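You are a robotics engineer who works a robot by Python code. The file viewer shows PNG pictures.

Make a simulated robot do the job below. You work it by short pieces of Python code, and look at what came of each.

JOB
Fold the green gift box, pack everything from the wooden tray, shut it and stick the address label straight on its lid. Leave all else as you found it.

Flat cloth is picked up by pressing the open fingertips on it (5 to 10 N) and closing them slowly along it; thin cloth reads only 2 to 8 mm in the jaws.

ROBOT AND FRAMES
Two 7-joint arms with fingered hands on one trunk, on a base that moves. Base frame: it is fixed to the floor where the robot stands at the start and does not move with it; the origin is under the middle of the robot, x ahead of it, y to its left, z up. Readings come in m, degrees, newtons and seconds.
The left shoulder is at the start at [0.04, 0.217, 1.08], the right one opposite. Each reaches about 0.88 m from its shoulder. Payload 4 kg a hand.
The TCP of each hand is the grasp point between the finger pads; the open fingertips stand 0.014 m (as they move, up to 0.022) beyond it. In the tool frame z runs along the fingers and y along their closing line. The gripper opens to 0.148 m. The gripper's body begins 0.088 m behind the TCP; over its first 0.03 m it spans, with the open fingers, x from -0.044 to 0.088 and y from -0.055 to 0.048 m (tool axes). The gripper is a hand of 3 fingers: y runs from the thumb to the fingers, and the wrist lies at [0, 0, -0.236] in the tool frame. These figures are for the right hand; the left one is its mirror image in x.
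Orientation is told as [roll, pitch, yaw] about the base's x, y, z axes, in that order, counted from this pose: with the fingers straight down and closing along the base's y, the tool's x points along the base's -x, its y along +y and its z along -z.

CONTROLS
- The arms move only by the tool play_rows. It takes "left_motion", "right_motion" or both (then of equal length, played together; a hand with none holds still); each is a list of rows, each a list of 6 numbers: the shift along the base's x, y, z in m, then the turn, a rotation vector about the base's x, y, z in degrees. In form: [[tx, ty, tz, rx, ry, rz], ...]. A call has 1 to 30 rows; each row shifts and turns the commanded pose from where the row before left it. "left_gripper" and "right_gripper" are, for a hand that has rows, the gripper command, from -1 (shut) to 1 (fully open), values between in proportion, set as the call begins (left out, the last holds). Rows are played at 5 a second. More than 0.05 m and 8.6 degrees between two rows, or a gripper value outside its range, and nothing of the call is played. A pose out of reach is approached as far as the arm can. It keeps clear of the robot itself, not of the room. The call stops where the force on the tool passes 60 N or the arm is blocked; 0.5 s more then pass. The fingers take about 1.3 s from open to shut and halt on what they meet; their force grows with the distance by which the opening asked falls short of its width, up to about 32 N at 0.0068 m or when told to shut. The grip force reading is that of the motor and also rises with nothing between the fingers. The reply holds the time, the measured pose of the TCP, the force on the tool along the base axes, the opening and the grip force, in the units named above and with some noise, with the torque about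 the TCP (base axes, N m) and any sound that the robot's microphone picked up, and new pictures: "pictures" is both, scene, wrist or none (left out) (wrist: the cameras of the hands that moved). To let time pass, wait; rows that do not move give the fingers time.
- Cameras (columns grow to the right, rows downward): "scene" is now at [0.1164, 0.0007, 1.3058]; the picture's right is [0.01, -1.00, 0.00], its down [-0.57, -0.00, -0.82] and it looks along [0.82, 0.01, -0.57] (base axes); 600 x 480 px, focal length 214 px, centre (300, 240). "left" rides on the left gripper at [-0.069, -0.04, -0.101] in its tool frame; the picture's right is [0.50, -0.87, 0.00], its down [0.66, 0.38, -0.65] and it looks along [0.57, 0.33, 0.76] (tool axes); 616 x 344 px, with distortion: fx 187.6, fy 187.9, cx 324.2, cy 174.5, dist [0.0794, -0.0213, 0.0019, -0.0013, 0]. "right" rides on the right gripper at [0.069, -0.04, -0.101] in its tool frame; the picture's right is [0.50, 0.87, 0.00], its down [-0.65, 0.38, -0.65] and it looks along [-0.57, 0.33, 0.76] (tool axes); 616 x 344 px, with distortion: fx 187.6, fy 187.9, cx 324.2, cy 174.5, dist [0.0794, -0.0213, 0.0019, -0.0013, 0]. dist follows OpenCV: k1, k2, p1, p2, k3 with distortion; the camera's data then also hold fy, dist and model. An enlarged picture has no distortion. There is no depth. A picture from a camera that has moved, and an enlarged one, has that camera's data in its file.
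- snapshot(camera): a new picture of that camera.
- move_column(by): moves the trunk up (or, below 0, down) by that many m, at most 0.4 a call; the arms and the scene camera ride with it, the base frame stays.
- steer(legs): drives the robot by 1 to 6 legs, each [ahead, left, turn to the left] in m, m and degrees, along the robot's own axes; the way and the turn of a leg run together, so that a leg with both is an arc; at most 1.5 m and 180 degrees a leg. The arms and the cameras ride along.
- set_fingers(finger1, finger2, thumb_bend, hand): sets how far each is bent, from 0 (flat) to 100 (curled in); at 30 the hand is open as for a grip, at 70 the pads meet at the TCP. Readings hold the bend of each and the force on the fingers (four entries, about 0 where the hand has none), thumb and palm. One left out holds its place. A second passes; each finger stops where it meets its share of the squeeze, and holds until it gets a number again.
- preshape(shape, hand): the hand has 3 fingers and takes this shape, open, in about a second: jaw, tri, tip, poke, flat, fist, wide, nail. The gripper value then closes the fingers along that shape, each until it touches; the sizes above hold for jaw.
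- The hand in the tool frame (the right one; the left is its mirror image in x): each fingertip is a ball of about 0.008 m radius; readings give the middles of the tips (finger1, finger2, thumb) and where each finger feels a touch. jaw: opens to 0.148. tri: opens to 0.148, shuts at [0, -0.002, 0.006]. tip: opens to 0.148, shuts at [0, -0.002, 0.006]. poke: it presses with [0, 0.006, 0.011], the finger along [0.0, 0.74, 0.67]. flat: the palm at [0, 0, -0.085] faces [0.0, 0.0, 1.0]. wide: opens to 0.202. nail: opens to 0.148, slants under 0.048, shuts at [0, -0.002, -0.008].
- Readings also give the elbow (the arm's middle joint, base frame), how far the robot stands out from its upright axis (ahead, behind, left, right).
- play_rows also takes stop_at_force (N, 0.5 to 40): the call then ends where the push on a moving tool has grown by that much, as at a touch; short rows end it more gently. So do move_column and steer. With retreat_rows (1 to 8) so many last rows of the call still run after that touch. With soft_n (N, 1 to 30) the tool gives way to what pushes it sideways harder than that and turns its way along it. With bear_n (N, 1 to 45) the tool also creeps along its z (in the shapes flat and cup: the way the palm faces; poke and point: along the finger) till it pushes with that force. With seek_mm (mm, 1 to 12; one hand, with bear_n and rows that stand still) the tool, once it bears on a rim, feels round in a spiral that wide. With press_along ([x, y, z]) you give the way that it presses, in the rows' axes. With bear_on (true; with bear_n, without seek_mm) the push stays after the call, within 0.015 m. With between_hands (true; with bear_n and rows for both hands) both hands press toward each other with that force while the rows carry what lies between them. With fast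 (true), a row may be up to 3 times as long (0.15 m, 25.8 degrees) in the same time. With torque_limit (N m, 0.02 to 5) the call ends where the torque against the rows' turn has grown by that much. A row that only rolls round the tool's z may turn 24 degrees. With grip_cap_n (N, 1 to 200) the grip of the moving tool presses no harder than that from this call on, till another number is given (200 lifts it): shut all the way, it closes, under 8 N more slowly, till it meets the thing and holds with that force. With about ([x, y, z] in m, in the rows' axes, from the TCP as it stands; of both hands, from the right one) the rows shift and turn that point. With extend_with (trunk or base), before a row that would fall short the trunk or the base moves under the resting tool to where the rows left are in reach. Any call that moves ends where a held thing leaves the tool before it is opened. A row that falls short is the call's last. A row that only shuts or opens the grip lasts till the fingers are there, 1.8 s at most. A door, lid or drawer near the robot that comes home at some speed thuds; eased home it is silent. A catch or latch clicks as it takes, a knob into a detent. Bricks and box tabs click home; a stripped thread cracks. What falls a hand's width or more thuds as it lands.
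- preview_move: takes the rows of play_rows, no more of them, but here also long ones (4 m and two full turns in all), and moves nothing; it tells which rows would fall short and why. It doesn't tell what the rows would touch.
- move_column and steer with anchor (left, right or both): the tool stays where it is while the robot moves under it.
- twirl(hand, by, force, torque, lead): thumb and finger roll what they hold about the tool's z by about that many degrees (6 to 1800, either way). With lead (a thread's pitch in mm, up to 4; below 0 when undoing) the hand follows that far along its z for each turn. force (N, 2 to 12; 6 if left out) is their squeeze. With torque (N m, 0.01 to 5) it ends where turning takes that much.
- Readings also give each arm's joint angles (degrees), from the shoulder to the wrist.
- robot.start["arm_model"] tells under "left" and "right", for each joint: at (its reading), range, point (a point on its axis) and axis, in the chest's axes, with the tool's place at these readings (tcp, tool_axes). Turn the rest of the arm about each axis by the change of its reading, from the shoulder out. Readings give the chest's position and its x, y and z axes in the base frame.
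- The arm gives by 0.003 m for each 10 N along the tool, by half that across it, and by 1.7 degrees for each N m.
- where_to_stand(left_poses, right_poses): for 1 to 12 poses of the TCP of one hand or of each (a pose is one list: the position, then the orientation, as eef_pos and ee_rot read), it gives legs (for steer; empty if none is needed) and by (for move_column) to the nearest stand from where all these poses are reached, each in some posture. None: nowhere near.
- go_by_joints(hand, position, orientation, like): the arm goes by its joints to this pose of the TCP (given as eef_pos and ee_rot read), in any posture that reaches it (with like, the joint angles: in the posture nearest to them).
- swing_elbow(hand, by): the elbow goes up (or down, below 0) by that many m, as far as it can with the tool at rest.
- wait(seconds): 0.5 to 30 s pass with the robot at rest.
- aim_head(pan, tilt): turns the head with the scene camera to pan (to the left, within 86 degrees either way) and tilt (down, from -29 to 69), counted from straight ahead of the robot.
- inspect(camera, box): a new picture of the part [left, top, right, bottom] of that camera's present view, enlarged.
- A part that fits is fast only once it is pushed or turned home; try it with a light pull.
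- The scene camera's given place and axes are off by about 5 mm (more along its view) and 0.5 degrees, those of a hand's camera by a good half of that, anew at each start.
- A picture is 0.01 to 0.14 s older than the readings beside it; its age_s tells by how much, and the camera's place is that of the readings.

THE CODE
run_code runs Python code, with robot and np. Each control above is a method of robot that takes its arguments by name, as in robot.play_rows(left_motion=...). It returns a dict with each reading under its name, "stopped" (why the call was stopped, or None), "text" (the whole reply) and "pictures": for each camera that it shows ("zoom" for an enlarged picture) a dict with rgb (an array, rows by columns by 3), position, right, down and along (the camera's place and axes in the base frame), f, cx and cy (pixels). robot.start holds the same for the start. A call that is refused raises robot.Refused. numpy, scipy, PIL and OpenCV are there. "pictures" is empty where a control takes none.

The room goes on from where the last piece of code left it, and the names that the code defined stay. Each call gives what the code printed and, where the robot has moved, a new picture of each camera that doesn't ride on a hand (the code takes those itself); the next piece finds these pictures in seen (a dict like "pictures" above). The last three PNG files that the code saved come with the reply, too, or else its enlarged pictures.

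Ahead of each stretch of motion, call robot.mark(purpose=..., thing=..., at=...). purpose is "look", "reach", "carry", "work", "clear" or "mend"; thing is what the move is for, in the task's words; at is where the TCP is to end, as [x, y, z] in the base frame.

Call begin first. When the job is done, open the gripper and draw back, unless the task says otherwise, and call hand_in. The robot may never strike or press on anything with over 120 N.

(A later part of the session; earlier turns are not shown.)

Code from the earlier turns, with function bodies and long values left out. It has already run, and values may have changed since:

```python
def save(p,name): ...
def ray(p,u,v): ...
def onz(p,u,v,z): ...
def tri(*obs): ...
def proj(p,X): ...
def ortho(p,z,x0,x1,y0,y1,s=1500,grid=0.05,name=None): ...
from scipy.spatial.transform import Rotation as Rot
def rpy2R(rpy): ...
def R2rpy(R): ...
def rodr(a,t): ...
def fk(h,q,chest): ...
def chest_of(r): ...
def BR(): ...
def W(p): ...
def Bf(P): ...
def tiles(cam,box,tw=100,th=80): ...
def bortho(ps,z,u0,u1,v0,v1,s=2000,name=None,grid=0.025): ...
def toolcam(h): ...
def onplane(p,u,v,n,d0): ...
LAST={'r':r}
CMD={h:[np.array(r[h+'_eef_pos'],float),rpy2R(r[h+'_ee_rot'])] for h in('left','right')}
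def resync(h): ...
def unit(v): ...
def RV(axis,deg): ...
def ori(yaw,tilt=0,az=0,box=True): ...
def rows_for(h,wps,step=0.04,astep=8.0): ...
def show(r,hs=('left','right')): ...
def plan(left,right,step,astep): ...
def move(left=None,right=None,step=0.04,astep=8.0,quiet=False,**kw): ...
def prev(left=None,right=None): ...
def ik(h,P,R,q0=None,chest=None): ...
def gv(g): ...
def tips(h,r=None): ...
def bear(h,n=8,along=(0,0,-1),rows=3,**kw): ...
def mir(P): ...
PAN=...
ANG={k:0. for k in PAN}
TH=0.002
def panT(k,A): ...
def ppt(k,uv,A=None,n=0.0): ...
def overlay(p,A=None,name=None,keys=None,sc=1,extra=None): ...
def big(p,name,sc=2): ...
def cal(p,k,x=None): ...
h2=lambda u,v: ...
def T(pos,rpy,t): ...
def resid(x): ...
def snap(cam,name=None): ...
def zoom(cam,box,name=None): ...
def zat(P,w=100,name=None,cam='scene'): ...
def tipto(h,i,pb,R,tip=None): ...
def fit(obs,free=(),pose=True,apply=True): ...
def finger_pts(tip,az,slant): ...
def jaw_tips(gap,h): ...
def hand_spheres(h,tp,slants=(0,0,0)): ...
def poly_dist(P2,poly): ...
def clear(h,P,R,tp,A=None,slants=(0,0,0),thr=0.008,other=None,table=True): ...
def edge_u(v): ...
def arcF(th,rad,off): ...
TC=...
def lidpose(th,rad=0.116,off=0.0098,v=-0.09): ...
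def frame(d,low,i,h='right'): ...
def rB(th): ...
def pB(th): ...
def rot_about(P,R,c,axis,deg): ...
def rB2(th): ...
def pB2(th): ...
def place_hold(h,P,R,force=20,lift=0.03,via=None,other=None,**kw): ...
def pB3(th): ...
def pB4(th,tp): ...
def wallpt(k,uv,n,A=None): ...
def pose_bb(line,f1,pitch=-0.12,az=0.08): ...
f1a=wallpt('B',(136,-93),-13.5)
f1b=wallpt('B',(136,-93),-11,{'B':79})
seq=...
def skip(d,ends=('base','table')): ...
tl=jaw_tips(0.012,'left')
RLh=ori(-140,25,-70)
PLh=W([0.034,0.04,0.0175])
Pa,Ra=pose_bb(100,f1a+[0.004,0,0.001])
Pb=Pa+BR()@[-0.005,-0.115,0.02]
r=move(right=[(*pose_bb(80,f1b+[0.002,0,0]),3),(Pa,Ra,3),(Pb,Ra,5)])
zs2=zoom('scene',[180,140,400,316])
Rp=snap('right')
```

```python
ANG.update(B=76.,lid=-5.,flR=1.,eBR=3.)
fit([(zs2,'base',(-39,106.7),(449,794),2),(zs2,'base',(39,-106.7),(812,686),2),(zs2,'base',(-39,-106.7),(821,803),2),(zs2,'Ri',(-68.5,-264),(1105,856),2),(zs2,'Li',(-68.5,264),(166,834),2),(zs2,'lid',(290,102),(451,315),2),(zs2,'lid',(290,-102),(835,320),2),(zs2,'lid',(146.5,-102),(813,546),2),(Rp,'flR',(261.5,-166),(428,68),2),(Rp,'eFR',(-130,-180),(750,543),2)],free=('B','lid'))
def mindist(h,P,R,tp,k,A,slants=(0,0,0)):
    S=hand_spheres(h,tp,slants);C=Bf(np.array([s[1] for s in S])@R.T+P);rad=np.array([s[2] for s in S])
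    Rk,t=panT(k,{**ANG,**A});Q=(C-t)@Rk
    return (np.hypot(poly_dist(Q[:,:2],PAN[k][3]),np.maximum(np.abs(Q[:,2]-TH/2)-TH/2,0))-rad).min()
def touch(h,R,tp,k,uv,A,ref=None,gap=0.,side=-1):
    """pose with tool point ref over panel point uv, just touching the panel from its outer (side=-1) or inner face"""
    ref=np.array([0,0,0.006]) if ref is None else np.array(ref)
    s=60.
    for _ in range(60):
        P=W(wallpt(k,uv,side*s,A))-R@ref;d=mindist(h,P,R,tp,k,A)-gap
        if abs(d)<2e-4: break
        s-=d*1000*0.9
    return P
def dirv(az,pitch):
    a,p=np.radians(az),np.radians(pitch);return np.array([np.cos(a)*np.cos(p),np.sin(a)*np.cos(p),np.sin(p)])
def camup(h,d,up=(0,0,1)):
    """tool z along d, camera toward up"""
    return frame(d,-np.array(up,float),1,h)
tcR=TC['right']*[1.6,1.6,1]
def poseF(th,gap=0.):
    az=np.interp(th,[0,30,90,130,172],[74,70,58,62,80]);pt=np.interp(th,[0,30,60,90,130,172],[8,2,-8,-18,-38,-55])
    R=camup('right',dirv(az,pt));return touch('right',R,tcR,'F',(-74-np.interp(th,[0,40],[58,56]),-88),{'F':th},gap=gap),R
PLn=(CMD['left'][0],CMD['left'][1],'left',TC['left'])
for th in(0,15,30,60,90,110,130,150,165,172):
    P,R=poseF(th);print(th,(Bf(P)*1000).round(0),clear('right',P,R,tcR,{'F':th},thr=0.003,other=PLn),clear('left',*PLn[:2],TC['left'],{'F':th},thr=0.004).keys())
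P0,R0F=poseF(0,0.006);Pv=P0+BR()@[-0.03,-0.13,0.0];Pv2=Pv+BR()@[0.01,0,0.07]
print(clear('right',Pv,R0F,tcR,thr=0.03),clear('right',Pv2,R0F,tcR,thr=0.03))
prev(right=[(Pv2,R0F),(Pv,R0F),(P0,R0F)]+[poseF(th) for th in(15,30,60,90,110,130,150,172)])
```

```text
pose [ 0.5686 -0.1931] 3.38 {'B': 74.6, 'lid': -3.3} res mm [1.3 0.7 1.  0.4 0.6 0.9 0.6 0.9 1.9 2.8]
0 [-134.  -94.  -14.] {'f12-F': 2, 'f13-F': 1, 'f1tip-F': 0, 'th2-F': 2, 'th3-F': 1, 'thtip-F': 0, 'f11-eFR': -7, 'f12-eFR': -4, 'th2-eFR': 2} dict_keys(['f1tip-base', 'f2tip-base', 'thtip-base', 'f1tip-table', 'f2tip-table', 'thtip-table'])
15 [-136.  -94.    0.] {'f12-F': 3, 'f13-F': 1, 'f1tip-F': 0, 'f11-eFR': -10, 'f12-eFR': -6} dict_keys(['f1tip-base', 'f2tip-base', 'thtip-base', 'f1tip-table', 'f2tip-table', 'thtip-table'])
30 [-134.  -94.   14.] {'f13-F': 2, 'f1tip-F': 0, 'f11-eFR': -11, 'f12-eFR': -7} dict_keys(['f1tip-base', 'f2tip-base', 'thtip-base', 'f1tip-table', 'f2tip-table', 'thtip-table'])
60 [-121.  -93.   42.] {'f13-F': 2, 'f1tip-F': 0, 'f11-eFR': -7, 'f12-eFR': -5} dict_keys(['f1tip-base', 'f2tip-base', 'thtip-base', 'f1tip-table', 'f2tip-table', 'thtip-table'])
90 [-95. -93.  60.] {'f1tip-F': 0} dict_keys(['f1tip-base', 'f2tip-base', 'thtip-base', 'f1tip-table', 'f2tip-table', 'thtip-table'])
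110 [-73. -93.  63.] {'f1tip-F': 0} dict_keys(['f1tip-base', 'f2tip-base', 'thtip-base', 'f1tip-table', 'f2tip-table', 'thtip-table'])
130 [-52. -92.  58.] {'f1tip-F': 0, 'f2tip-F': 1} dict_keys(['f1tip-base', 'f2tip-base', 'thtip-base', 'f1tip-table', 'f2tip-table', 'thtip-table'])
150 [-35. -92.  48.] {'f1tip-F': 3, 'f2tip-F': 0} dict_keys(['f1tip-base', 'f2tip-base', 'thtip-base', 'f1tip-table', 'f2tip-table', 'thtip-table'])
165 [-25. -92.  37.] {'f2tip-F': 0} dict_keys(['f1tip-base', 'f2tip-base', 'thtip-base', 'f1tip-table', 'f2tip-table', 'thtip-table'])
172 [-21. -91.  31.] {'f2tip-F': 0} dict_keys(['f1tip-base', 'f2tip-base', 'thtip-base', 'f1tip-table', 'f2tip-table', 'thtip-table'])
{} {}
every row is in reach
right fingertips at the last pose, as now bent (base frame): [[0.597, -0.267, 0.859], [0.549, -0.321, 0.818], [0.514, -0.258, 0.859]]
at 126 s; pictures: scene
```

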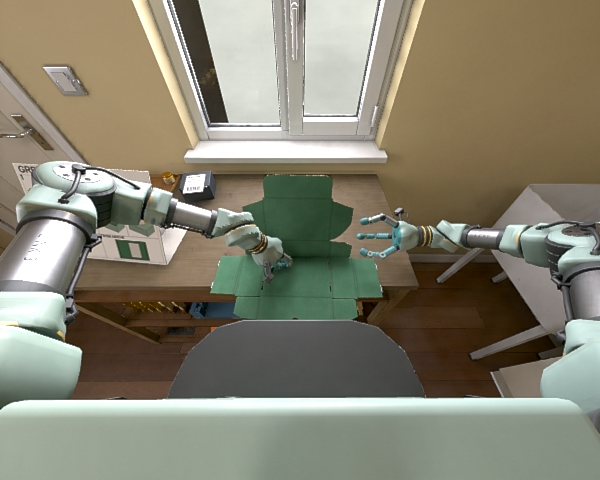

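```python
r=bear('left',33)
resync('right')
robot.mark(purpose='reach',thing='front wall of the green gift box',at=P0.round(3).tolist())
r=move(right=[(Pv2+[0.03,0,0.025],R0F,12),(Pv+BR()@[0.004,0.01,0.0],R0F,5),(P0,R0F,6)],right_gripper=-1)
print(r['right_fingertips'])
robot.mark(purpose='work',thing='crease the front wall of the green gift box',at=poseF(172)[0].round(3).tolist())
r=move(right=[(*poseF(th),1) for th in np.linspace(0,60,11)]+[(*poseF(60),2)])
show(r,['left'])
zs2=zoom('scene',[200,190,400,350]);overlay(zs2,{'F':60},name='b.png',sc=2)
Rp=snap('right');overlay(Rp,{'F':60},name='a.png',sc=2)
```

```text
t 127.0 stopped: None
  > left joints allow a turn about the tool's z of: [50.0, -360.0]
left box mm [34.5 41.2 17.5] W [ 0.6006 -0.15    0.8375] err [0. 0. 0.] rot [24.8, -8.2, -137.8] F(box) [-5.9  4.5 32.1] gap 0.0 gf 32.0 ff [0.0, 0.0, 0.1, 0.0, 0.0, 0.0]
   q [87.4, 27.6, -123.8, 104.4, -121.8, 36.9, -151.9] elbow [0.4736, 0.1593, 1.2084]
t 132.9 stopped: None
  > right joints allow a turn about the tool's z of: [220.0, -60.0]
right box mm [-136.2  -94.9  -19. ] W [ 0.4382 -0.2959  0.801 ] err [-2.5 -1.3  1.1] rot [-106.0, 59.0, 153.5] F(box) [0.  0.7 0.5] gap 0.0 gf 32.0 ff [0.6, 0.1, 0.0, 0.1, 0.0, 0.0]
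   q [30.1, 45.8, -103.6, 85.1, -127.0, -68.6, -42.3] elbow [0.341, -0.6751, 1.0004]
[[0.0057, 0.0037, 0.0045], [-0.0042, 0.0051, 0.0061], [0.0004, -0.0037, 0.0048]]
t 135.6 stopped: None
  > right joints allow a turn about the tool's z of: [220.0, -100.0]
right box mm [-124.4  -96.9   40.6] W [ 0.4501 -0.2972  0.8606] err [-3.  -3.7 -1.2] rot [-74.7, 58.6, 170.4] F(box) [-3.1 -4.2 -7.2] gap 0.0 gf 32.0 ff [7.2, 0.0, 0.0, 0.0, 0.1, 0.0]
   q [26.8, 59.6, -91.6, 117.8, -110.0, -28.2, -81.8] elbow [0.306, -0.7383, 1.0535]
t 135.6 stopped: None
  > right joints allow a turn about the tool's z of: [220.0, -100.0]
left box mm [35.8 40.3 23.4] W [ 0.6019 -0.1508  0.8434] err [ 1.3 -0.8  5.9] rot [25.1, -8.1, -137.8] F(box) [-2.6  5.8 33.9] gap 0.0 gf 32.0 ff [0.0, 0.1, 0.0, 0.0, 0.1, 0.0]
   q [87.9, 27.8, -123.8, 104.3, -120.4, 36.5, -152.8] elbow [0.4715, 0.1624, 1.2088]
at 136 s; pictures: scene, b.png, a.png
```

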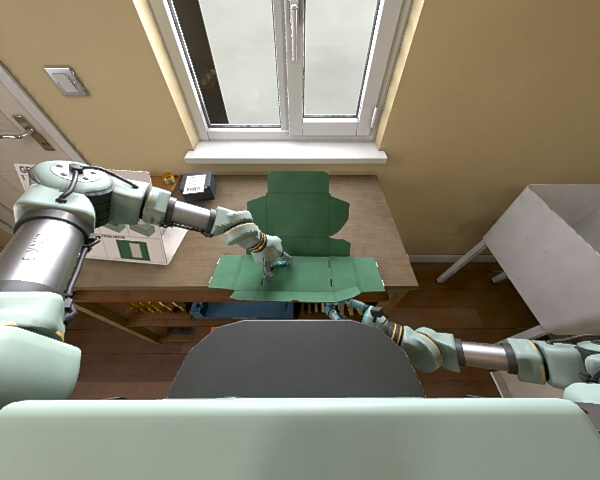

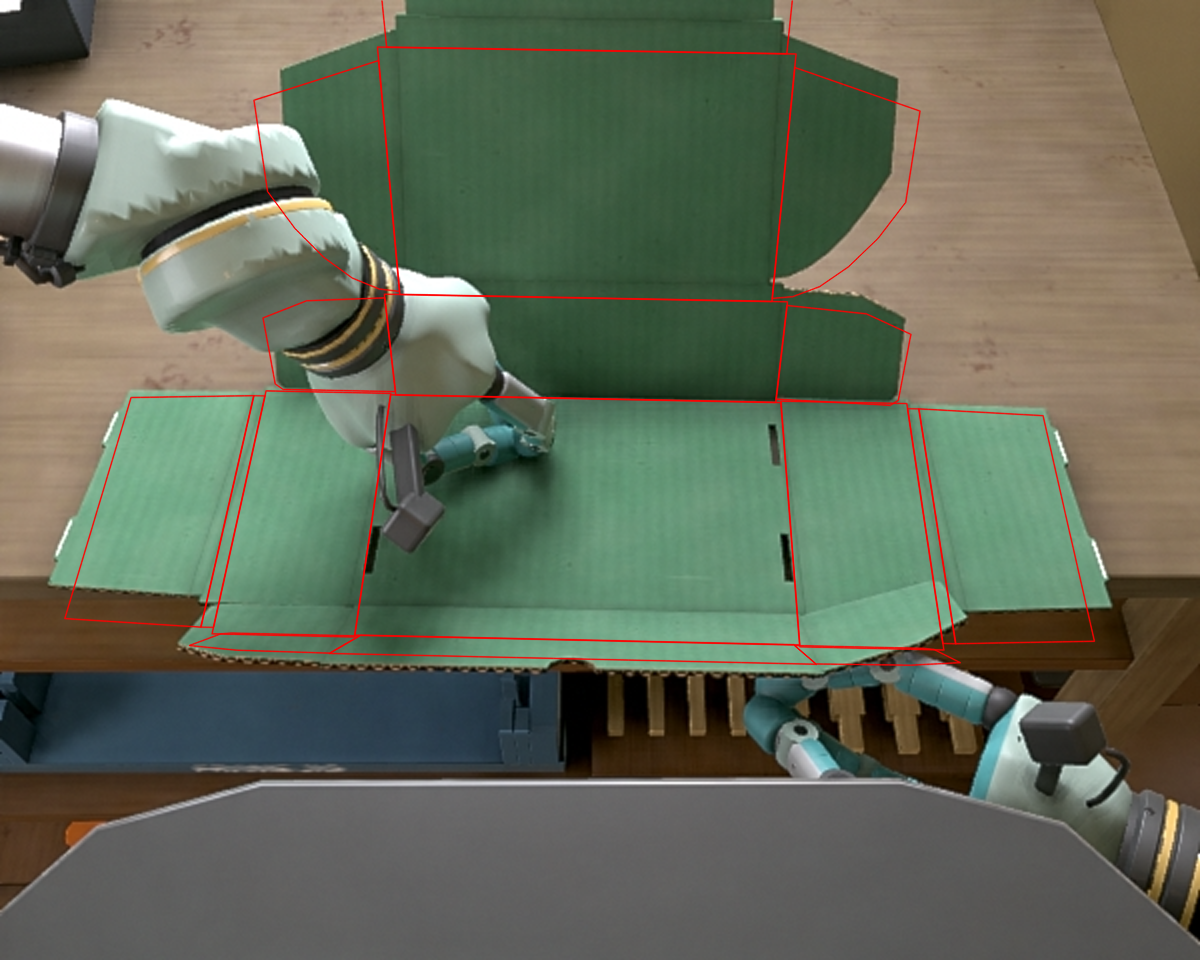

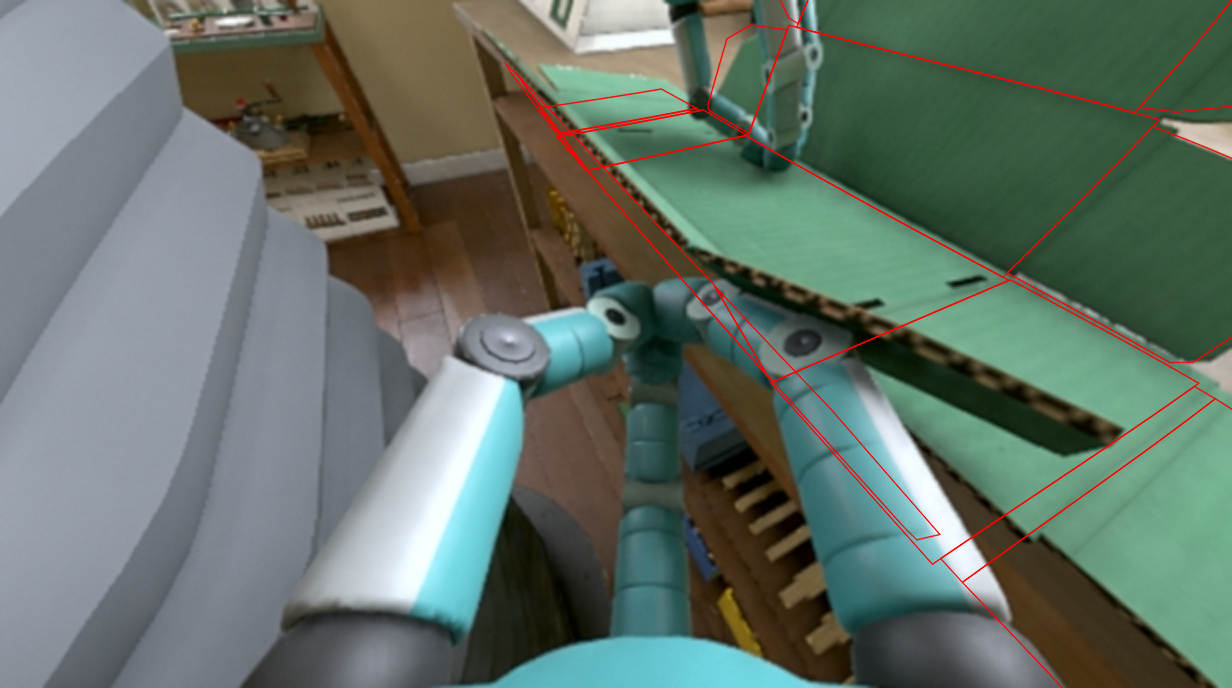

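```python
resync('right')
def poseF(th,gap=0.):
    az=np.interp(th,[60,90,130,172],[55,55,62,80]);pt=np.interp(th,[60,90,130,172],[-10,-20,-38,-55])
    R=camup('right',dirv(az,pt));return touch('right',R,tcR,'F',(-74-np.interp(th,[60,90,130,172],[52,52,54,56]),-86),{'F':th},gap=gap),R
for th in (68,75,82,90): print((Bf(poseF(th)[0])*1000).round(0))
R1_=poseF(70)[1]
r=move(right=[(W([-0.112,-0.094,0.040]),R1_,4),(W([-0.102,-0.092,0.045]),poseF(80)[1],3),(W([-0.102,-0.092,0.045]),poseF(80)[1],2)])
show(r,['left'])
zs2=zoom('scene',[200,190,400,350]);overlay(zs2,{'F':80},name='b.png',sc=2)
Rp=snap('right');overlay(Rp,{'F':80},name='a.png',sc=2)
```

```text
[-114.  -91.   45.]
[-109.  -91.   49.]
[-103.  -91.   53.]
[-95. -91.  56.]
t 137.4 stopped: None
  > right joints allow a turn about the tool's z of: [360.0, -70.0]
right box mm [-103.4  -90.7   48.8] W [ 0.4707 -0.2898  0.8688] err [-1.5  1.2  3.8] rot [-59.2, 56.6, 174.9] F(box) [-3.  -0.1 -2.4] gap 0.0 gf 31.7 ff [3.7, 0.0, 0.0, 0.1, 0.1, 0.1]
   q [23.4, 58.6, -84.5, 127.3, -52.8, -26.0, -138.0] elbow [0.3021, -0.7352, 1.0427]
t 137.4 stopped: None
  > right joints allow a turn about the tool's z of: [360.0, -70.0]
left box mm [38.9 38.7 16.4] W [ 0.6051 -0.1522  0.8364] err [ 4.5 -2.2 -1.1] rot [25.3, -7.6, -137.8] F(box) [ 2.   1.5 30.1] gap 0.0 gf 32.0 ff [0.0, 0.0, 0.0, 0.1, 0.0, 0.0]
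   q [86.9, 27.4, -123.7, 103.5, -122.2, 36.3, -151.9] elbow [0.4736, 0.1569, 1.2057]
at 137 s; pictures: scene, b.png, a.png
```

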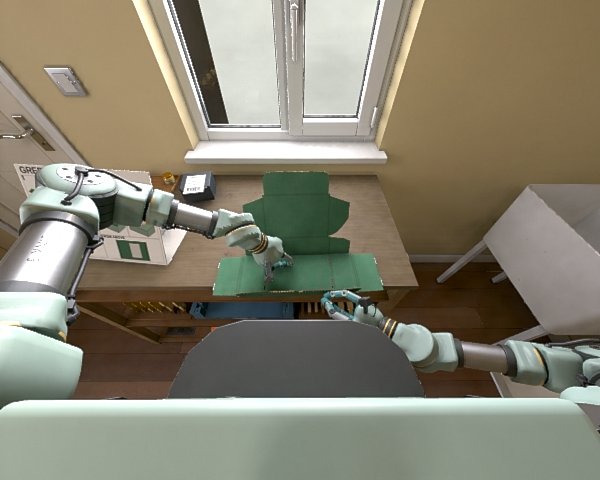

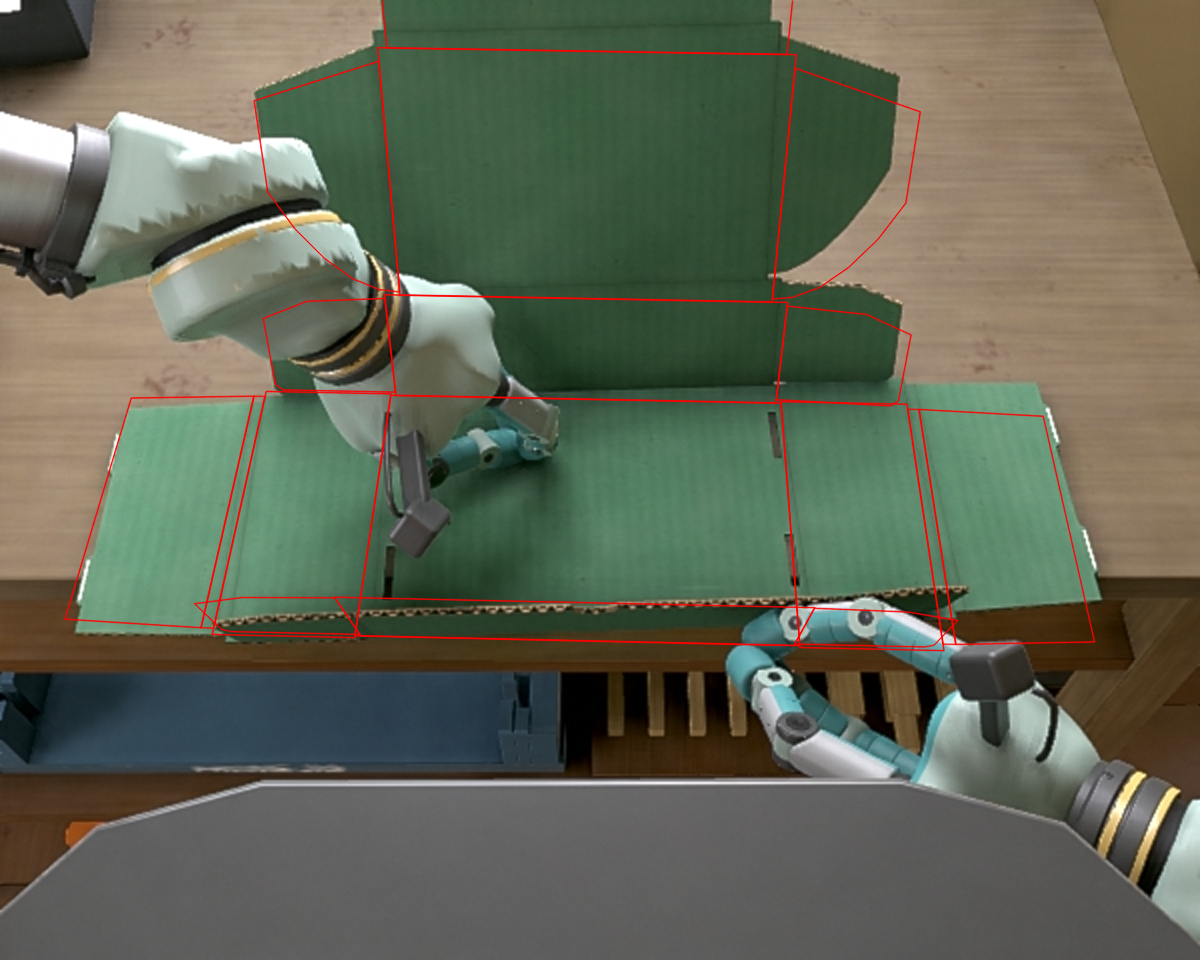

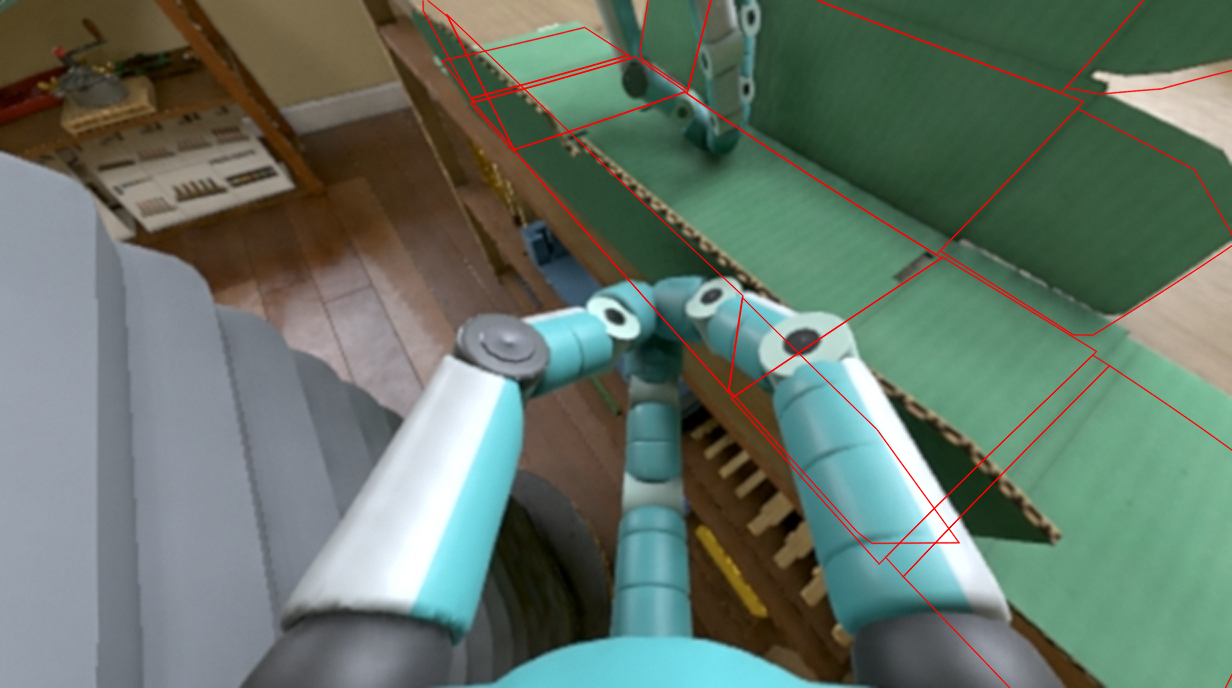

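```python
ANG['F']=72.
fit([(zs2,'base',(-39,106.7),(388,571),2),(zs2,'base',(39,-106.7),(774,434),2),(zs2,'base',(-39,-106.7),(792,558),2),(zs2,'Ri',(-68.5,-264),(1099,598),2),(zs2,'Ri',(68.5,-264),(1036,383),2),(zs2,'Li',(-68.5,264),(75,632),2),(zs2,'lid',(290,102),(373,32),2),(zs2,'lid',(290,-102),(780,22),2),(zs2,'lid',(146.5,-102),(769,279),2),(zs2,'eFL',(-130,180),(215,624),2),(zs2,'eFR',(-130,-180),(967,588),2),(Rp,'eFR',(-130,-180),(1058,540),2),(Rp,'base',(74,-110.5),(958,243),2)],free=('B','lid','F','eFR'))
overlay(zs2,name='b.png',sc=2)
print(Bf(CMD['right'][0]),Bf(CMD['left'][0]),edge_u(0.25),edge_u(-0.25))
PLn=(CMD['left'][0],CMD['left'][1],'left',TC['left'])
for th in(80,90,110,130,150,165,172):
    P,R=poseF(th);print(th,(Bf(P)*1000).round(0),clear('right',P,R,tcR,{'F':th},thr=0.003,other=PLn))
prev(right=[poseF(th) for th in(80,90,110,130,150,172)])
```

```text
pose [ 0.5768 -0.1972] 6.73 {'B': 72.4, 'lid': -7.6, 'F': 72.5, 'eFR': 4.7} res mm [1.3 0.7 0.5 0.6 0.5 1.4 1.1 0.6 0.9 1.3 1.8 2.  2.4]
[-0.1149 -0.0809  0.045 ] [0.0292 0.0441 0.0175] -0.03806214380714203 -0.0548522803031234
80 [-105.  -91.   52.] {'f1tip-F': 0}
90 [-95. -91.  56.] {'f1tip-F': 0}
110 [-74. -90.  60.] {'f1tip-F': 0}
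130 [-53. -90.  57.] {'f1tip-F': 0, 'f2tip-F': 1}
150 [-36. -90.  47.] {'f1tip-F': 3, 'f2tip-F': 0}
165 [-25. -90.  37.] {'f2tip-F': 0}
172 [-21. -89.  31.] {'f2tip-F': 0}
right hand would fall short: row 6 (row 6: joint 3, 7 at its end (1 is at the shoulder); short by 0.005 m and 4.0 degrees; another posture of the arm reaches the last pose; with extend_with the robot looks for a place from which the rows are in reach)
right fingertips at the last pose, as now bent (base frame): [[0.573, -0.282, 0.85], [0.569, -0.289, 0.844], [0.563, -0.282, 0.849]]
at 137 s; pictures: scene, b.png
```

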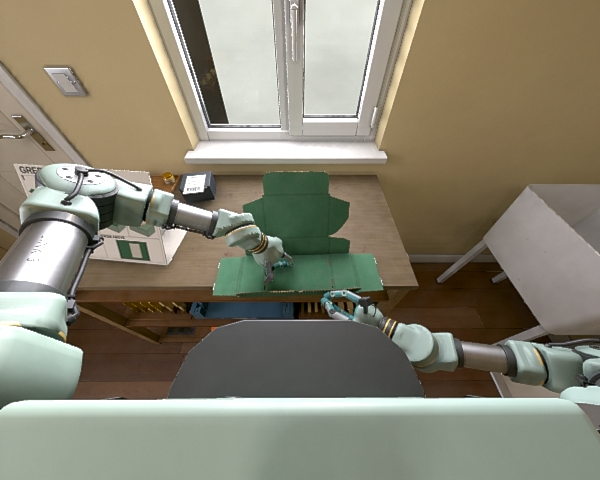

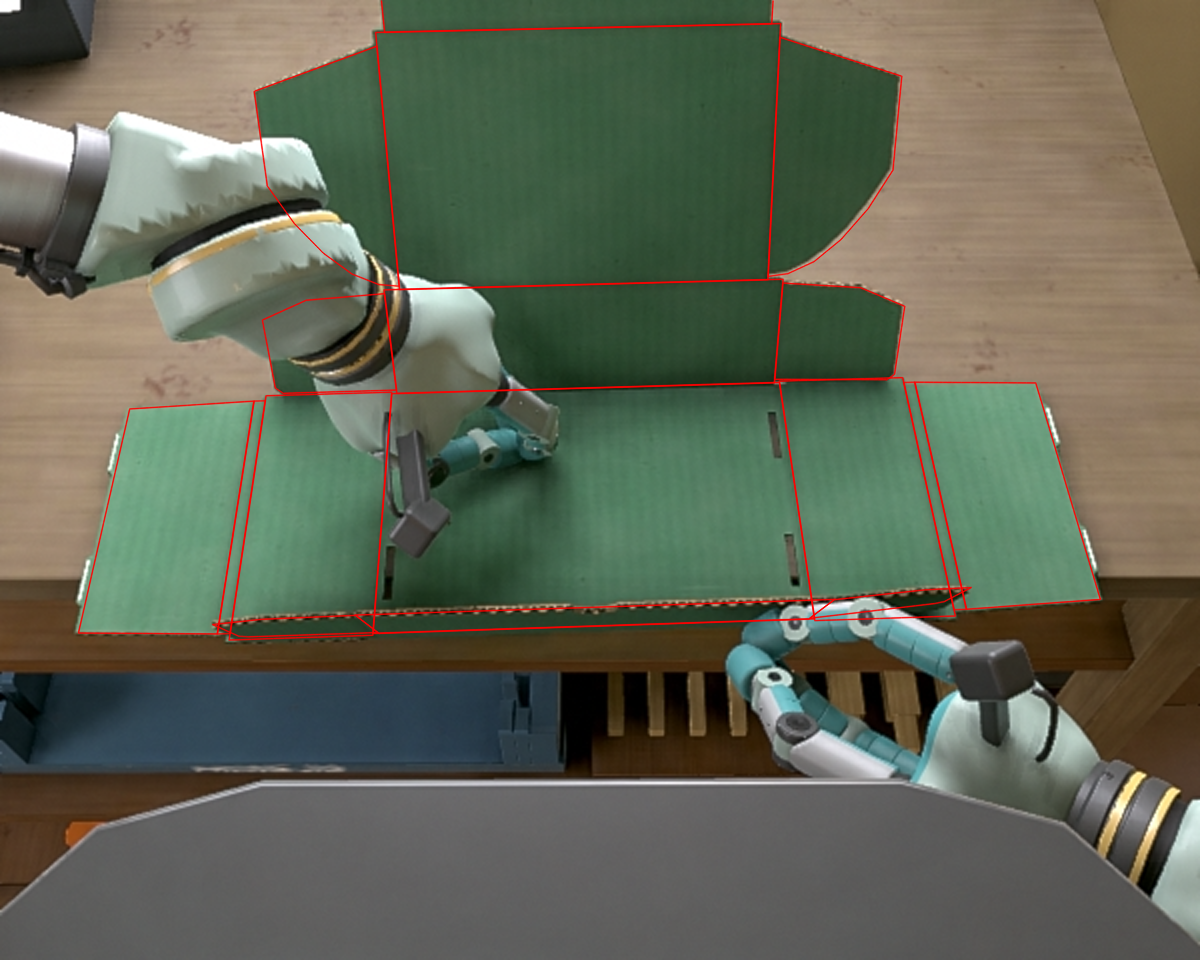

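```python
def poseF(th,gap=0.):
    az=np.interp(th,[60,90,130,172],[52,54,62,75]);pt=np.interp(th,[60,90,130,172],[-14,-22,-38,-52]);ro=np.interp(th,[72,172],[0,55])
    R=camup('right',dirv(az,pt))@RV([0,0,1],ro);return touch('right',R,tcR,'F',(-74-np.interp(th,[60,90,130,172],[52,52,54,57]),-78),{'F':th},gap=gap),R
for th in(80,90,110,130,150,165,172):
    P,R=poseF(th);print(th,(Bf(P)*1000).round(0),clear('right',P,R,tcR,{'F':th},thr=0.005,other=PLn))
prev(right=[poseF(th) for th in(80,90,110,130,150,172)])
```

```text
80 [-105.  -83.   52.] {'f13-F': 4, 'f1tip-F': 0}
90 [-96. -83.  56.] {'f13-F': 4, 'f1tip-F': 0}
110 [-75. -82.  61.] {'f13-F': 4, 'f1tip-F': 0}
130 [-55. -82.  58.] {'f1tip-F': 0}
150 [-36. -82.  48.] {'f1tip-F': 0, 'f2tip-F': 5}
165 [-24. -82.  36.] {'f1tip-F': 0, 'f2tip-F': 2}
172 [-21. -82.  29.] {'f1tip-F': 0, 'f2tip-F': 1}
every row is in reach
right fingertips at the last pose, as now bent (base frame): [[0.573, -0.28, 0.845], [0.563, -0.279, 0.843], [0.567, -0.273, 0.849]]
at 137 s; pictures: scene
```

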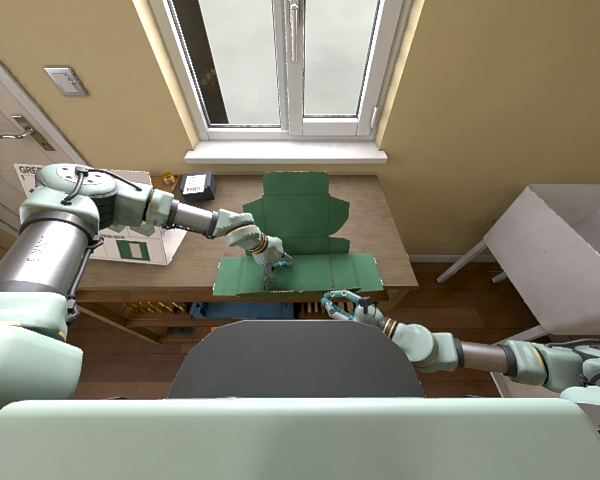

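```python
resync('right')
r=move(right=[(*poseF(th),1) for th in np.linspace(80,165,16)]+[(*poseF(165),4)],stop_at_force=12)
show(r,['left'])
zs2=zoom('scene',[200,190,400,350]);overlay(zs2,{'F':165},name='b.png',sc=2)
Rp=snap('right');overlay(Rp,{'F':165},name='a.png',sc=2)
```

```text
t 141.6 stopped: stopped in row 14 (right hand): the force on the tool changed by as much as was asked; the commanded pose now lies on the row's line, as far along as the tool got
  > right joints allow a turn about the tool's z of: [360.0, -80.0]
  > stopped in row 14 (right hand): the force on the tool changed by as much as was asked; the commanded pose now lies on the row's line, as far along as the tool got
right box mm [-45.2 -79.4  55. ] W [ 0.5412 -0.2813  0.875 ] err [0. 0. 0.] rot [-45.5, 14.3, 177.9] F(box) [-3.1 -0.4  2.3] gap 0.0 gf 32.2 ff [3.7, 0.0, 0.0, 0.1, 0.1, 0.0]
   q [82.5, 48.0, -125.7, 123.0, 24.6, -20.4, -144.7] elbow [0.4653, -0.6799, 1.1872]
t 141.6 stopped: stopped in row 14 (right hand): the force on the tool changed by as much as was asked; the commanded pose now lies on the row's line, as far along as the tool got
  > right joints allow a turn about the tool's z of: [360.0, -80.0]
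  > stopped in row 14 (right hand): the force on the tool changed by as much as was asked; the commanded pose now lies on the row's line, as far along as the tool got
left box mm [33.7 41.8 16. ] W [ 0.6054 -0.1517  0.836 ] err [ 4.8 -1.7 -1.5] rot [25.6, -7.6, -137.8] F(box) [-0.4  3.2 33.2] gap 0.0 gf 31.8 ff [0.0, 60.9, 0.1, 0.0, 0.0, 0.0]
   q [86.8, 27.5, -123.6, 103.5, -122.3, 36.2, -151.9] elbow [0.4753, 0.157, 1.2064]
at 142 s; pictures: scene, b.png, a.png
```

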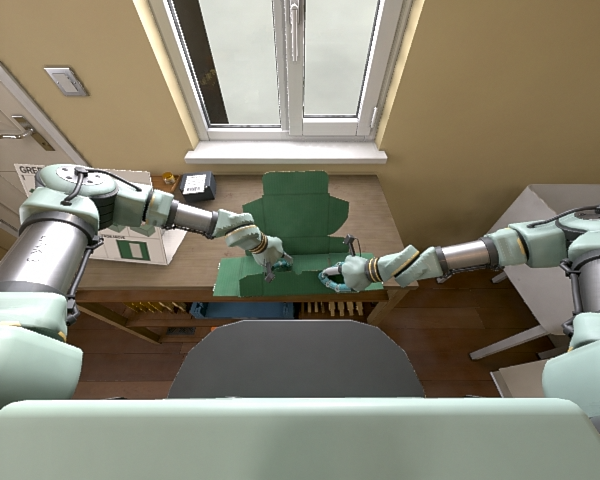

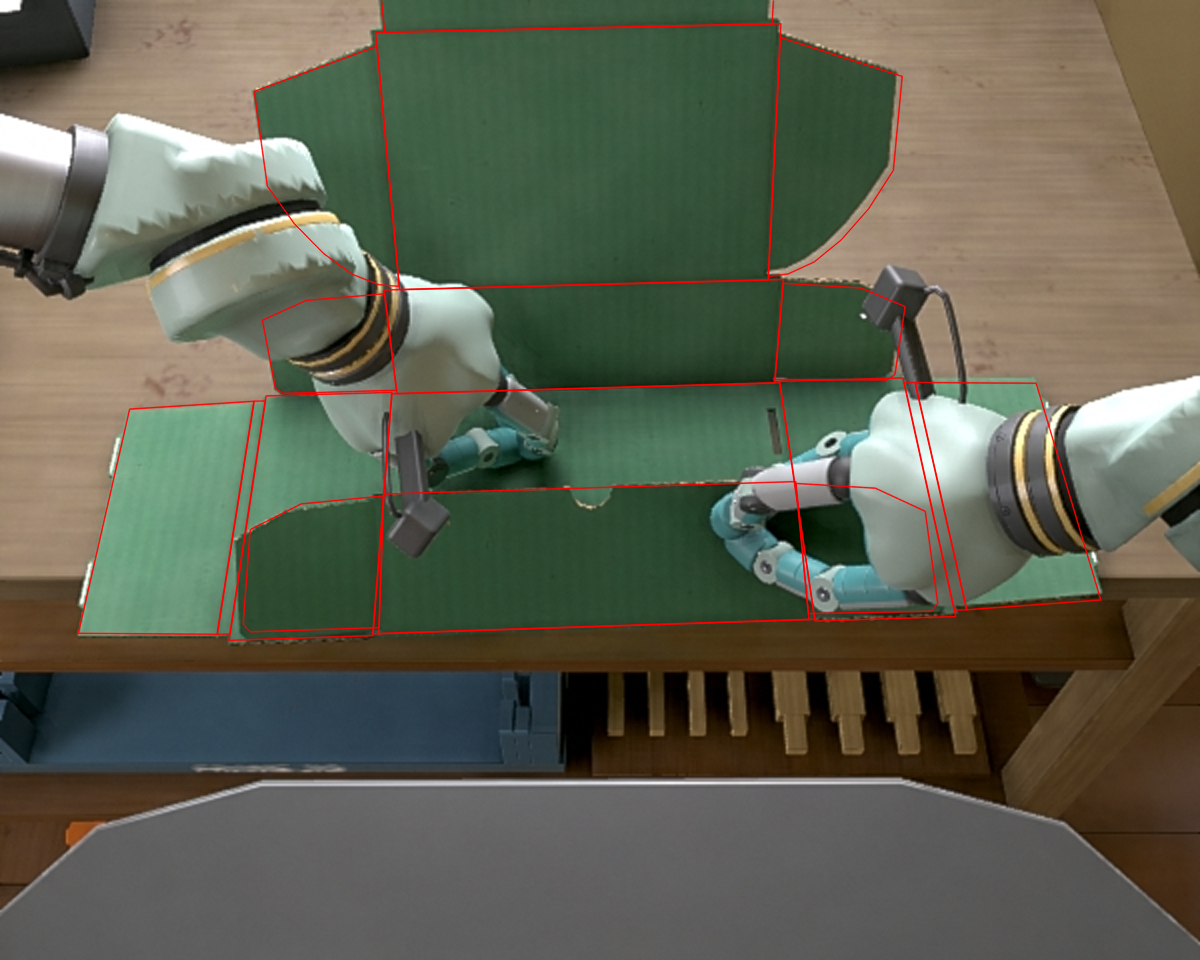

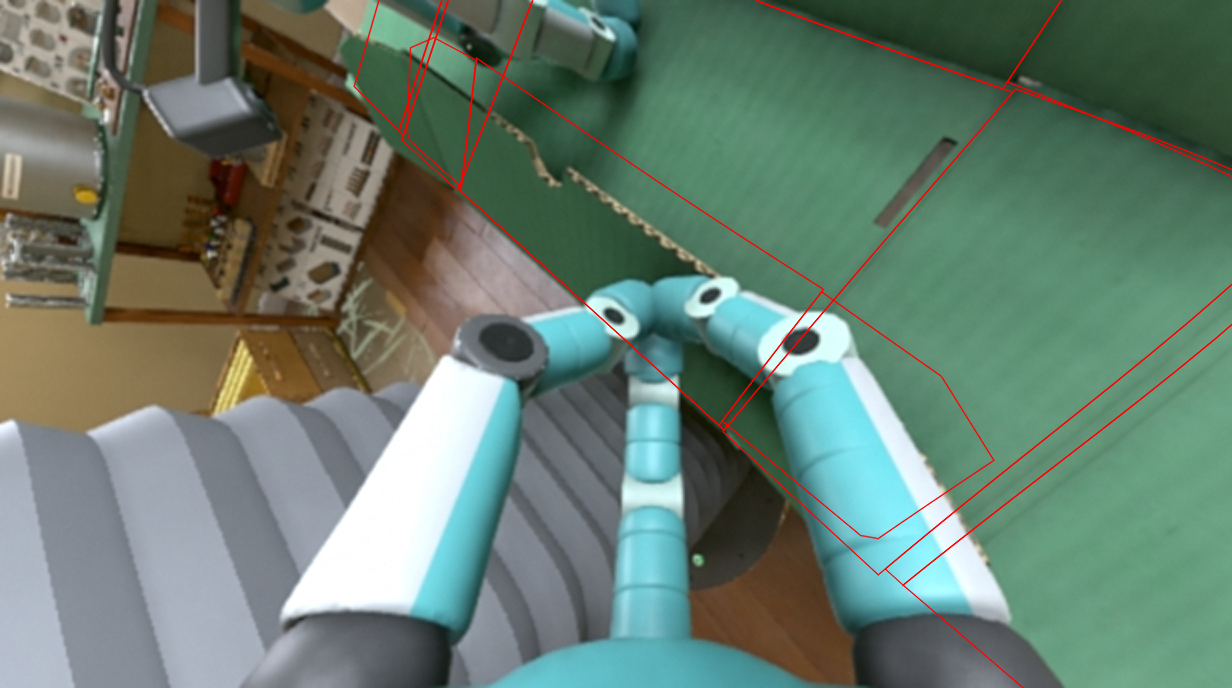

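```python
r=robot.wait(seconds=4);LAST['r']=r;print(r['right_finger forces'],np.array(r['right_wrist_force'])@BR())
resync('right')
Rrel=camup('right',dirv(68,-26))@RV([0,0,1],25)
wps=[]
for th,f in zip(np.linspace(128,62,7),np.linspace(0.15,1,7)):
    R=Rot.from_rotvec(Rot.from_matrix(Rrel@CMD['right'][1].T).as_rotvec()*f).as_matrix()@CMD['right'][1]
    wps.append((touch('right',R,tcR,'F',(-126,-80-20*f),{'F':th}),R,1))
Pe=touch('right',Rrel,tcR,'eFR',(-112,-160),{'F':62,'eFR':0},gap=0.002);print(Bf(Pe))
wps.append((Pe,Rrel,3))
prev(right=[w[:2] for w in wps])
robot.mark(purpose='reach',thing='right front ear of the green gift box',at=Pe.round(3).tolist())
r=move(right=wps)
zs2=zoom('scene',[200,190,400,350]);overlay(zs2,{'F':75},name='b.png',sc=2)
Rp=snap('right');overlay(Rp,{'F':75},name='a.png',sc=2)
```

```text
[3.5, 0.0, 0.1, 0.0, 0.1, 0.0] [-1.7179 -0.9049  2.8   ]
[-0.1118 -0.165   0.0286]
every row is in reach
right fingertips at the last pose, as now bent (base frame): [[0.495, -0.371, 0.844], [0.487, -0.371, 0.838], [0.487, -0.368, 0.847]]
t 148.6 stopped: None
  > right joints allow a turn about the tool's z of: [360.0, -50.0]
right box mm [-110.1 -166.2   24.4] W [ 0.4869 -0.3752  0.8444] err [ 1.8 -1.  -4.2] rot [-59.1, 30.7, -178.3] F(box) [ 0.4  0.1 -0.6] gap 0.0 gf 32.3 ff [0.0, 0.1, 0.0, 0.0, 0.0, 0.1]
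   q [32.6, 69.4, -82.5, 115.8, -26.8, 14.1, -153.2] elbow [0.3049, -0.7677, 1.1115]
at 149 s; pictures: scene, b.png, a.png
```

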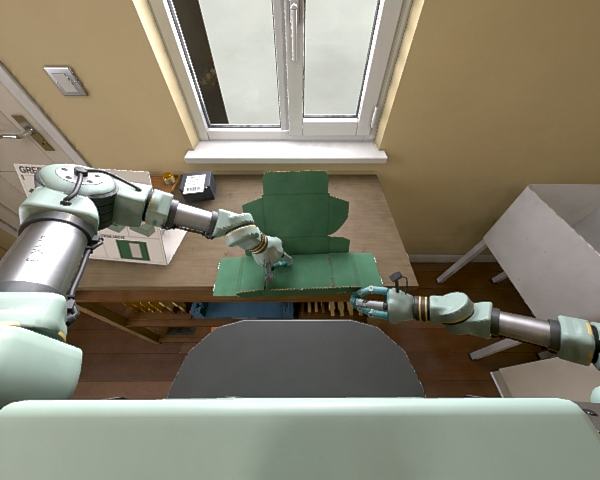

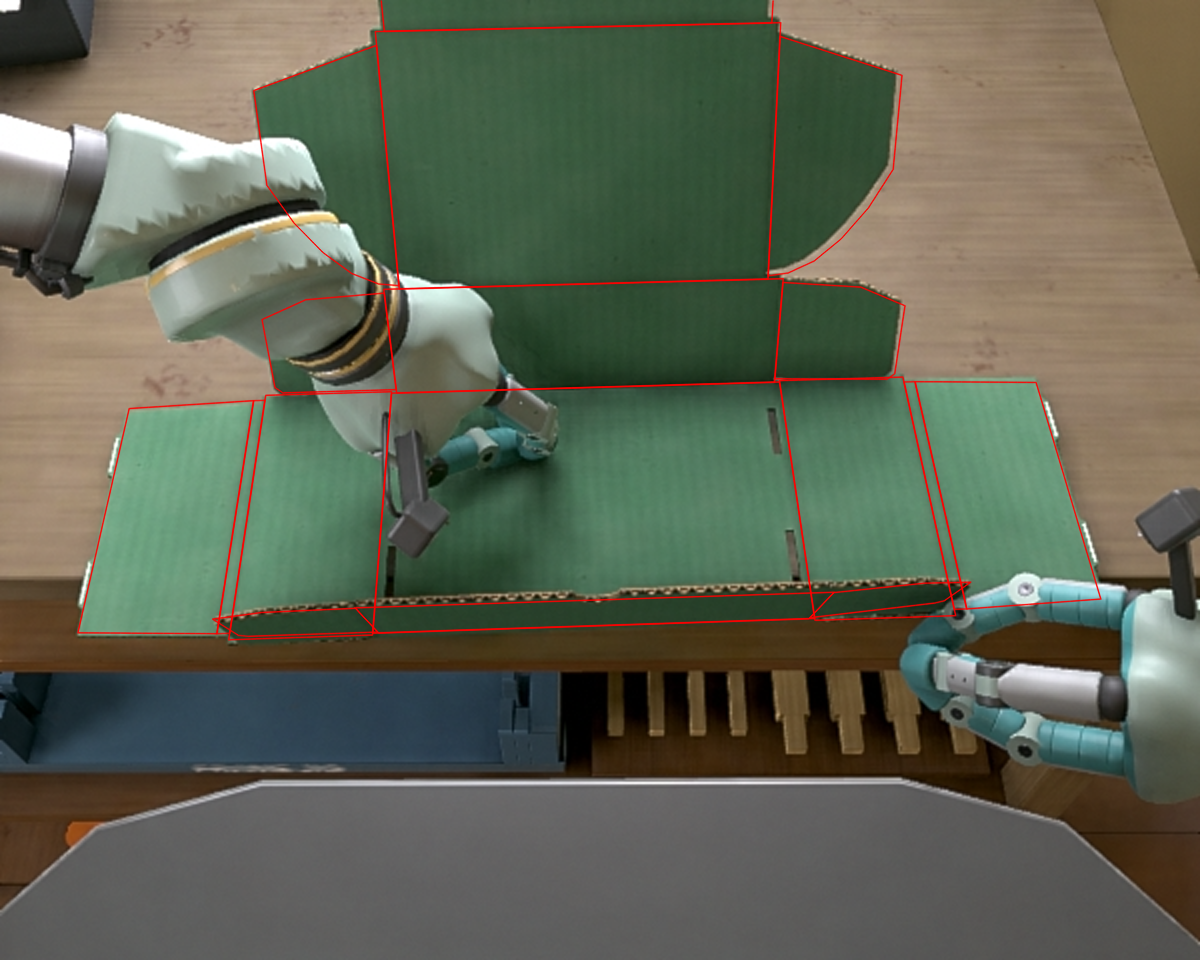

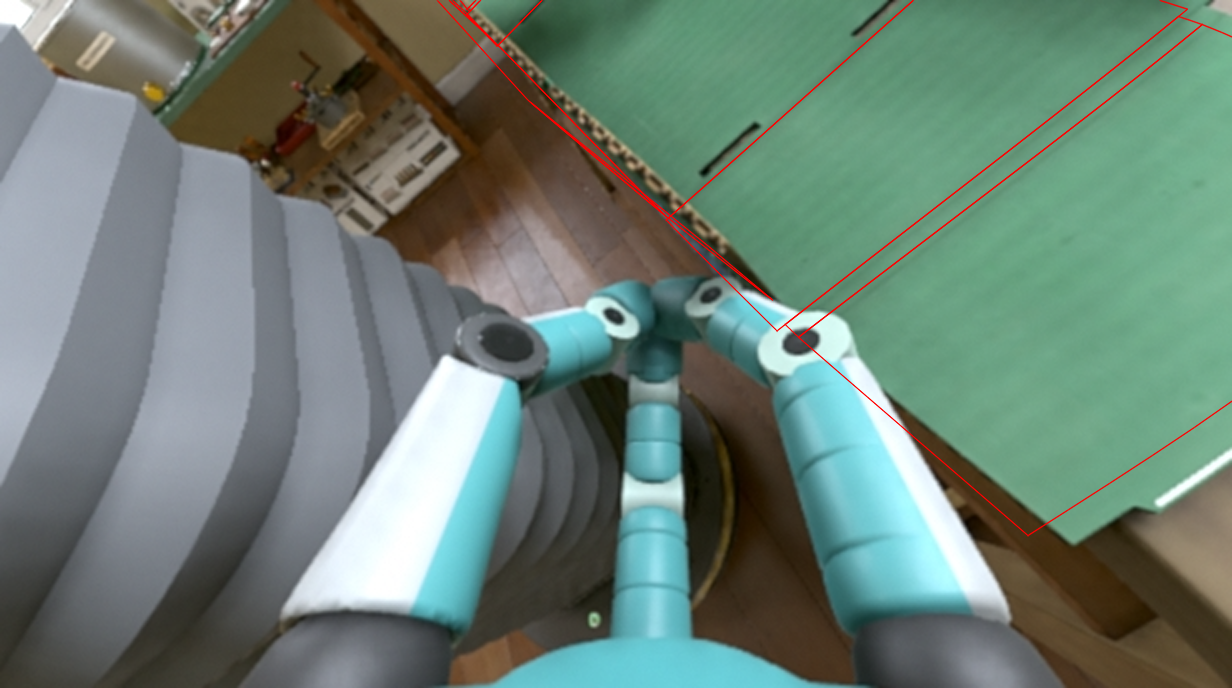

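```python
ANG['F']=79.
fit([(zs2,'base',(39,-106.7),(773,431),2),(zs2,'Ri',(-68.5,-264),(1100,595),2),(zs2,'Ri',(68.5,-264),(1036,379),2),(zs2,'Li',(-68.5,264),(77,634),2),(zs2,'lid',(290,102),(371,31),2),(zs2,'lid',(290,-102),(779,19),2),(zs2,'lid',(146.5,-102),(768,275),2),(zs2,'eFL',(-130,180),(214,618),2),(zs2,'F',(-147,110.5),(358,600),2),(zs2,'F',(-147,-110.5),(830,581),2),(Rp,'Ri',(-68.5,-264),(1075,544),2),(Rp,'base',(-39,-106.7),(730,150),2)],free=('B','lid','F'))
ANG['eFR']=5.
def poseE(h,k,ph,az,pt,ro,dw,d=52,hh=34,gap=0.):
    w=k[1];sg=1 if k[2]=='L' else -1
    R=camup(h,dirv(az,pt))@RV([0,0,1],ro)
    uv=((-74-hh) if w=='F' else (74+hh),sg*(110.5+d))
    A={k:ph,w:ANG[w]+dw}
    return touch(h,R,TC[h]*[1.6,1.6,1],k,uv,A,gap=gap),R,A
def pEFR(ph): return poseE('right','eFR',ph,np.interp(ph,[0,60,100,140],[70,75,90,105]),np.interp(ph,[0,140],[-27,-32]),np.interp(ph,[0,140],[25,35]),np.interp(ph,[0,20,60,100,140],[0,5,5,0,-5]))
for ph in(5,30,60,90,115,130,140):
    P,R,A=pEFR(ph);print(ph,(Bf(P)*1000).round(0),clear('right',P,R,tcR,A,thr=0.006,other=PLn))
prev(right=[pEFR(ph)[:2] for ph in(5,30,60,90,115,140)])
```

```text
pose [ 0.5781 -0.1977] 7.25 {'B': 72.1, 'lid': -6.6, 'F': 77.0} res mm [1.4 1.6 1.7 1.2 0.9 0.5 0.8 1.4 0.5 2.5 4.4 1.9]
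5 [ -97. -169.   35.] {'f12-eFR': 6, 'f13-eFR': 2, 'f1tip-eFR': 0}
30 [ -69. -169.   40.] {'f13-eFR': 4, 'f1tip-eFR': 0}
60 [ -42. -153.   44.] {'f13-eFR': 6, 'f1tip-eFR': 0, 'thtip-eFR': 0}
90 [ -30. -130.   49.] {'f1tip-eFR': 4, 'thtip-eFR': 0}
115 [ -31. -107.   52.] {'f2tip-eFR': 5, 'thtip-eFR': 0}
130 [-36. -93.  52.] {'f2tip-eFR': 3, 'thtip-eFR': 0}
140 [-41. -85.  51.] {'f2tip-eFR': 2, 'thtip-eFR': 0}
every row is in reach
right fingertips at the last pose, as now bent (base frame): [[0.555, -0.281, 0.865], [0.548, -0.286, 0.86], [0.546, -0.282, 0.869]]
at 149 s; pictures: scene
```

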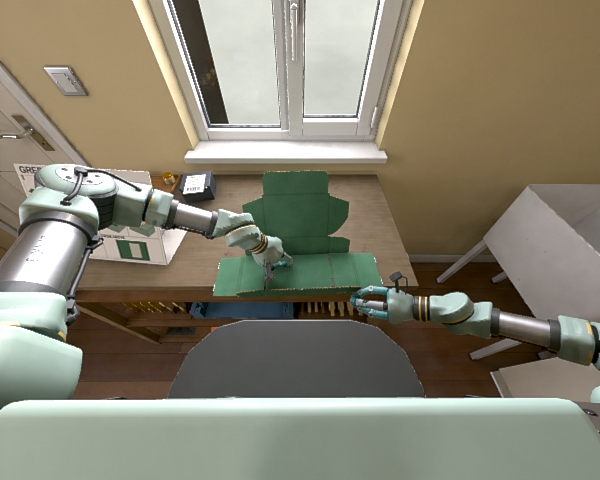

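```python
resync('right')
def pEFR(ph): return poseE('right','eFR',ph,np.interp(ph,[0,60,100,140],[70,75,90,105]),np.interp(ph,[0,140],[-27,-32]),np.interp(ph,[0,140],[25,35]),np.interp(ph,[0,20,60,100,140],[0,5,5,0,-5]),d=50,hh=28)
robot.mark(purpose='work',thing='crease the right front ear of the green gift box',at=pEFR(138)[0].round(3).tolist())
r=move(right=[(*pEFR(5)[:2],2)]+[(*pEFR(ph)[:2],1) for ph in np.linspace(15,135,13)]+[(*pEFR(135)[:2],2)])
A=pEFR(135)[2]
zs2=zoom('scene',[260,225,380,321]);overlay(zs2,A,name='b.png',sc=2)
Rp=snap('right');overlay(Rp,A,name='a.png',sc=2)
```

```text
t 152.1 stopped: None
  > right joints allow a turn about the tool's z of: [350.0, -40.0]
right box mm [-38.  -89.7  46.7] W [ 0.5517 -0.2914  0.8667] err [-0.2  0.4  1.3] rot [-55.7, 21.6, -145.8] F(box) [-0.  -1.   0.9] gap 0.0 gf 31.8 ff [0.1, 0.0, 0.1, 0.0, 0.0, 0.0]
   q [69.2, 45.2, -105.2, 90.7, -48.4, 53.2, -141.0] elbow [0.4646, -0.6651, 1.1333]
at 152 s; pictures: scene, b.png, a.png
```

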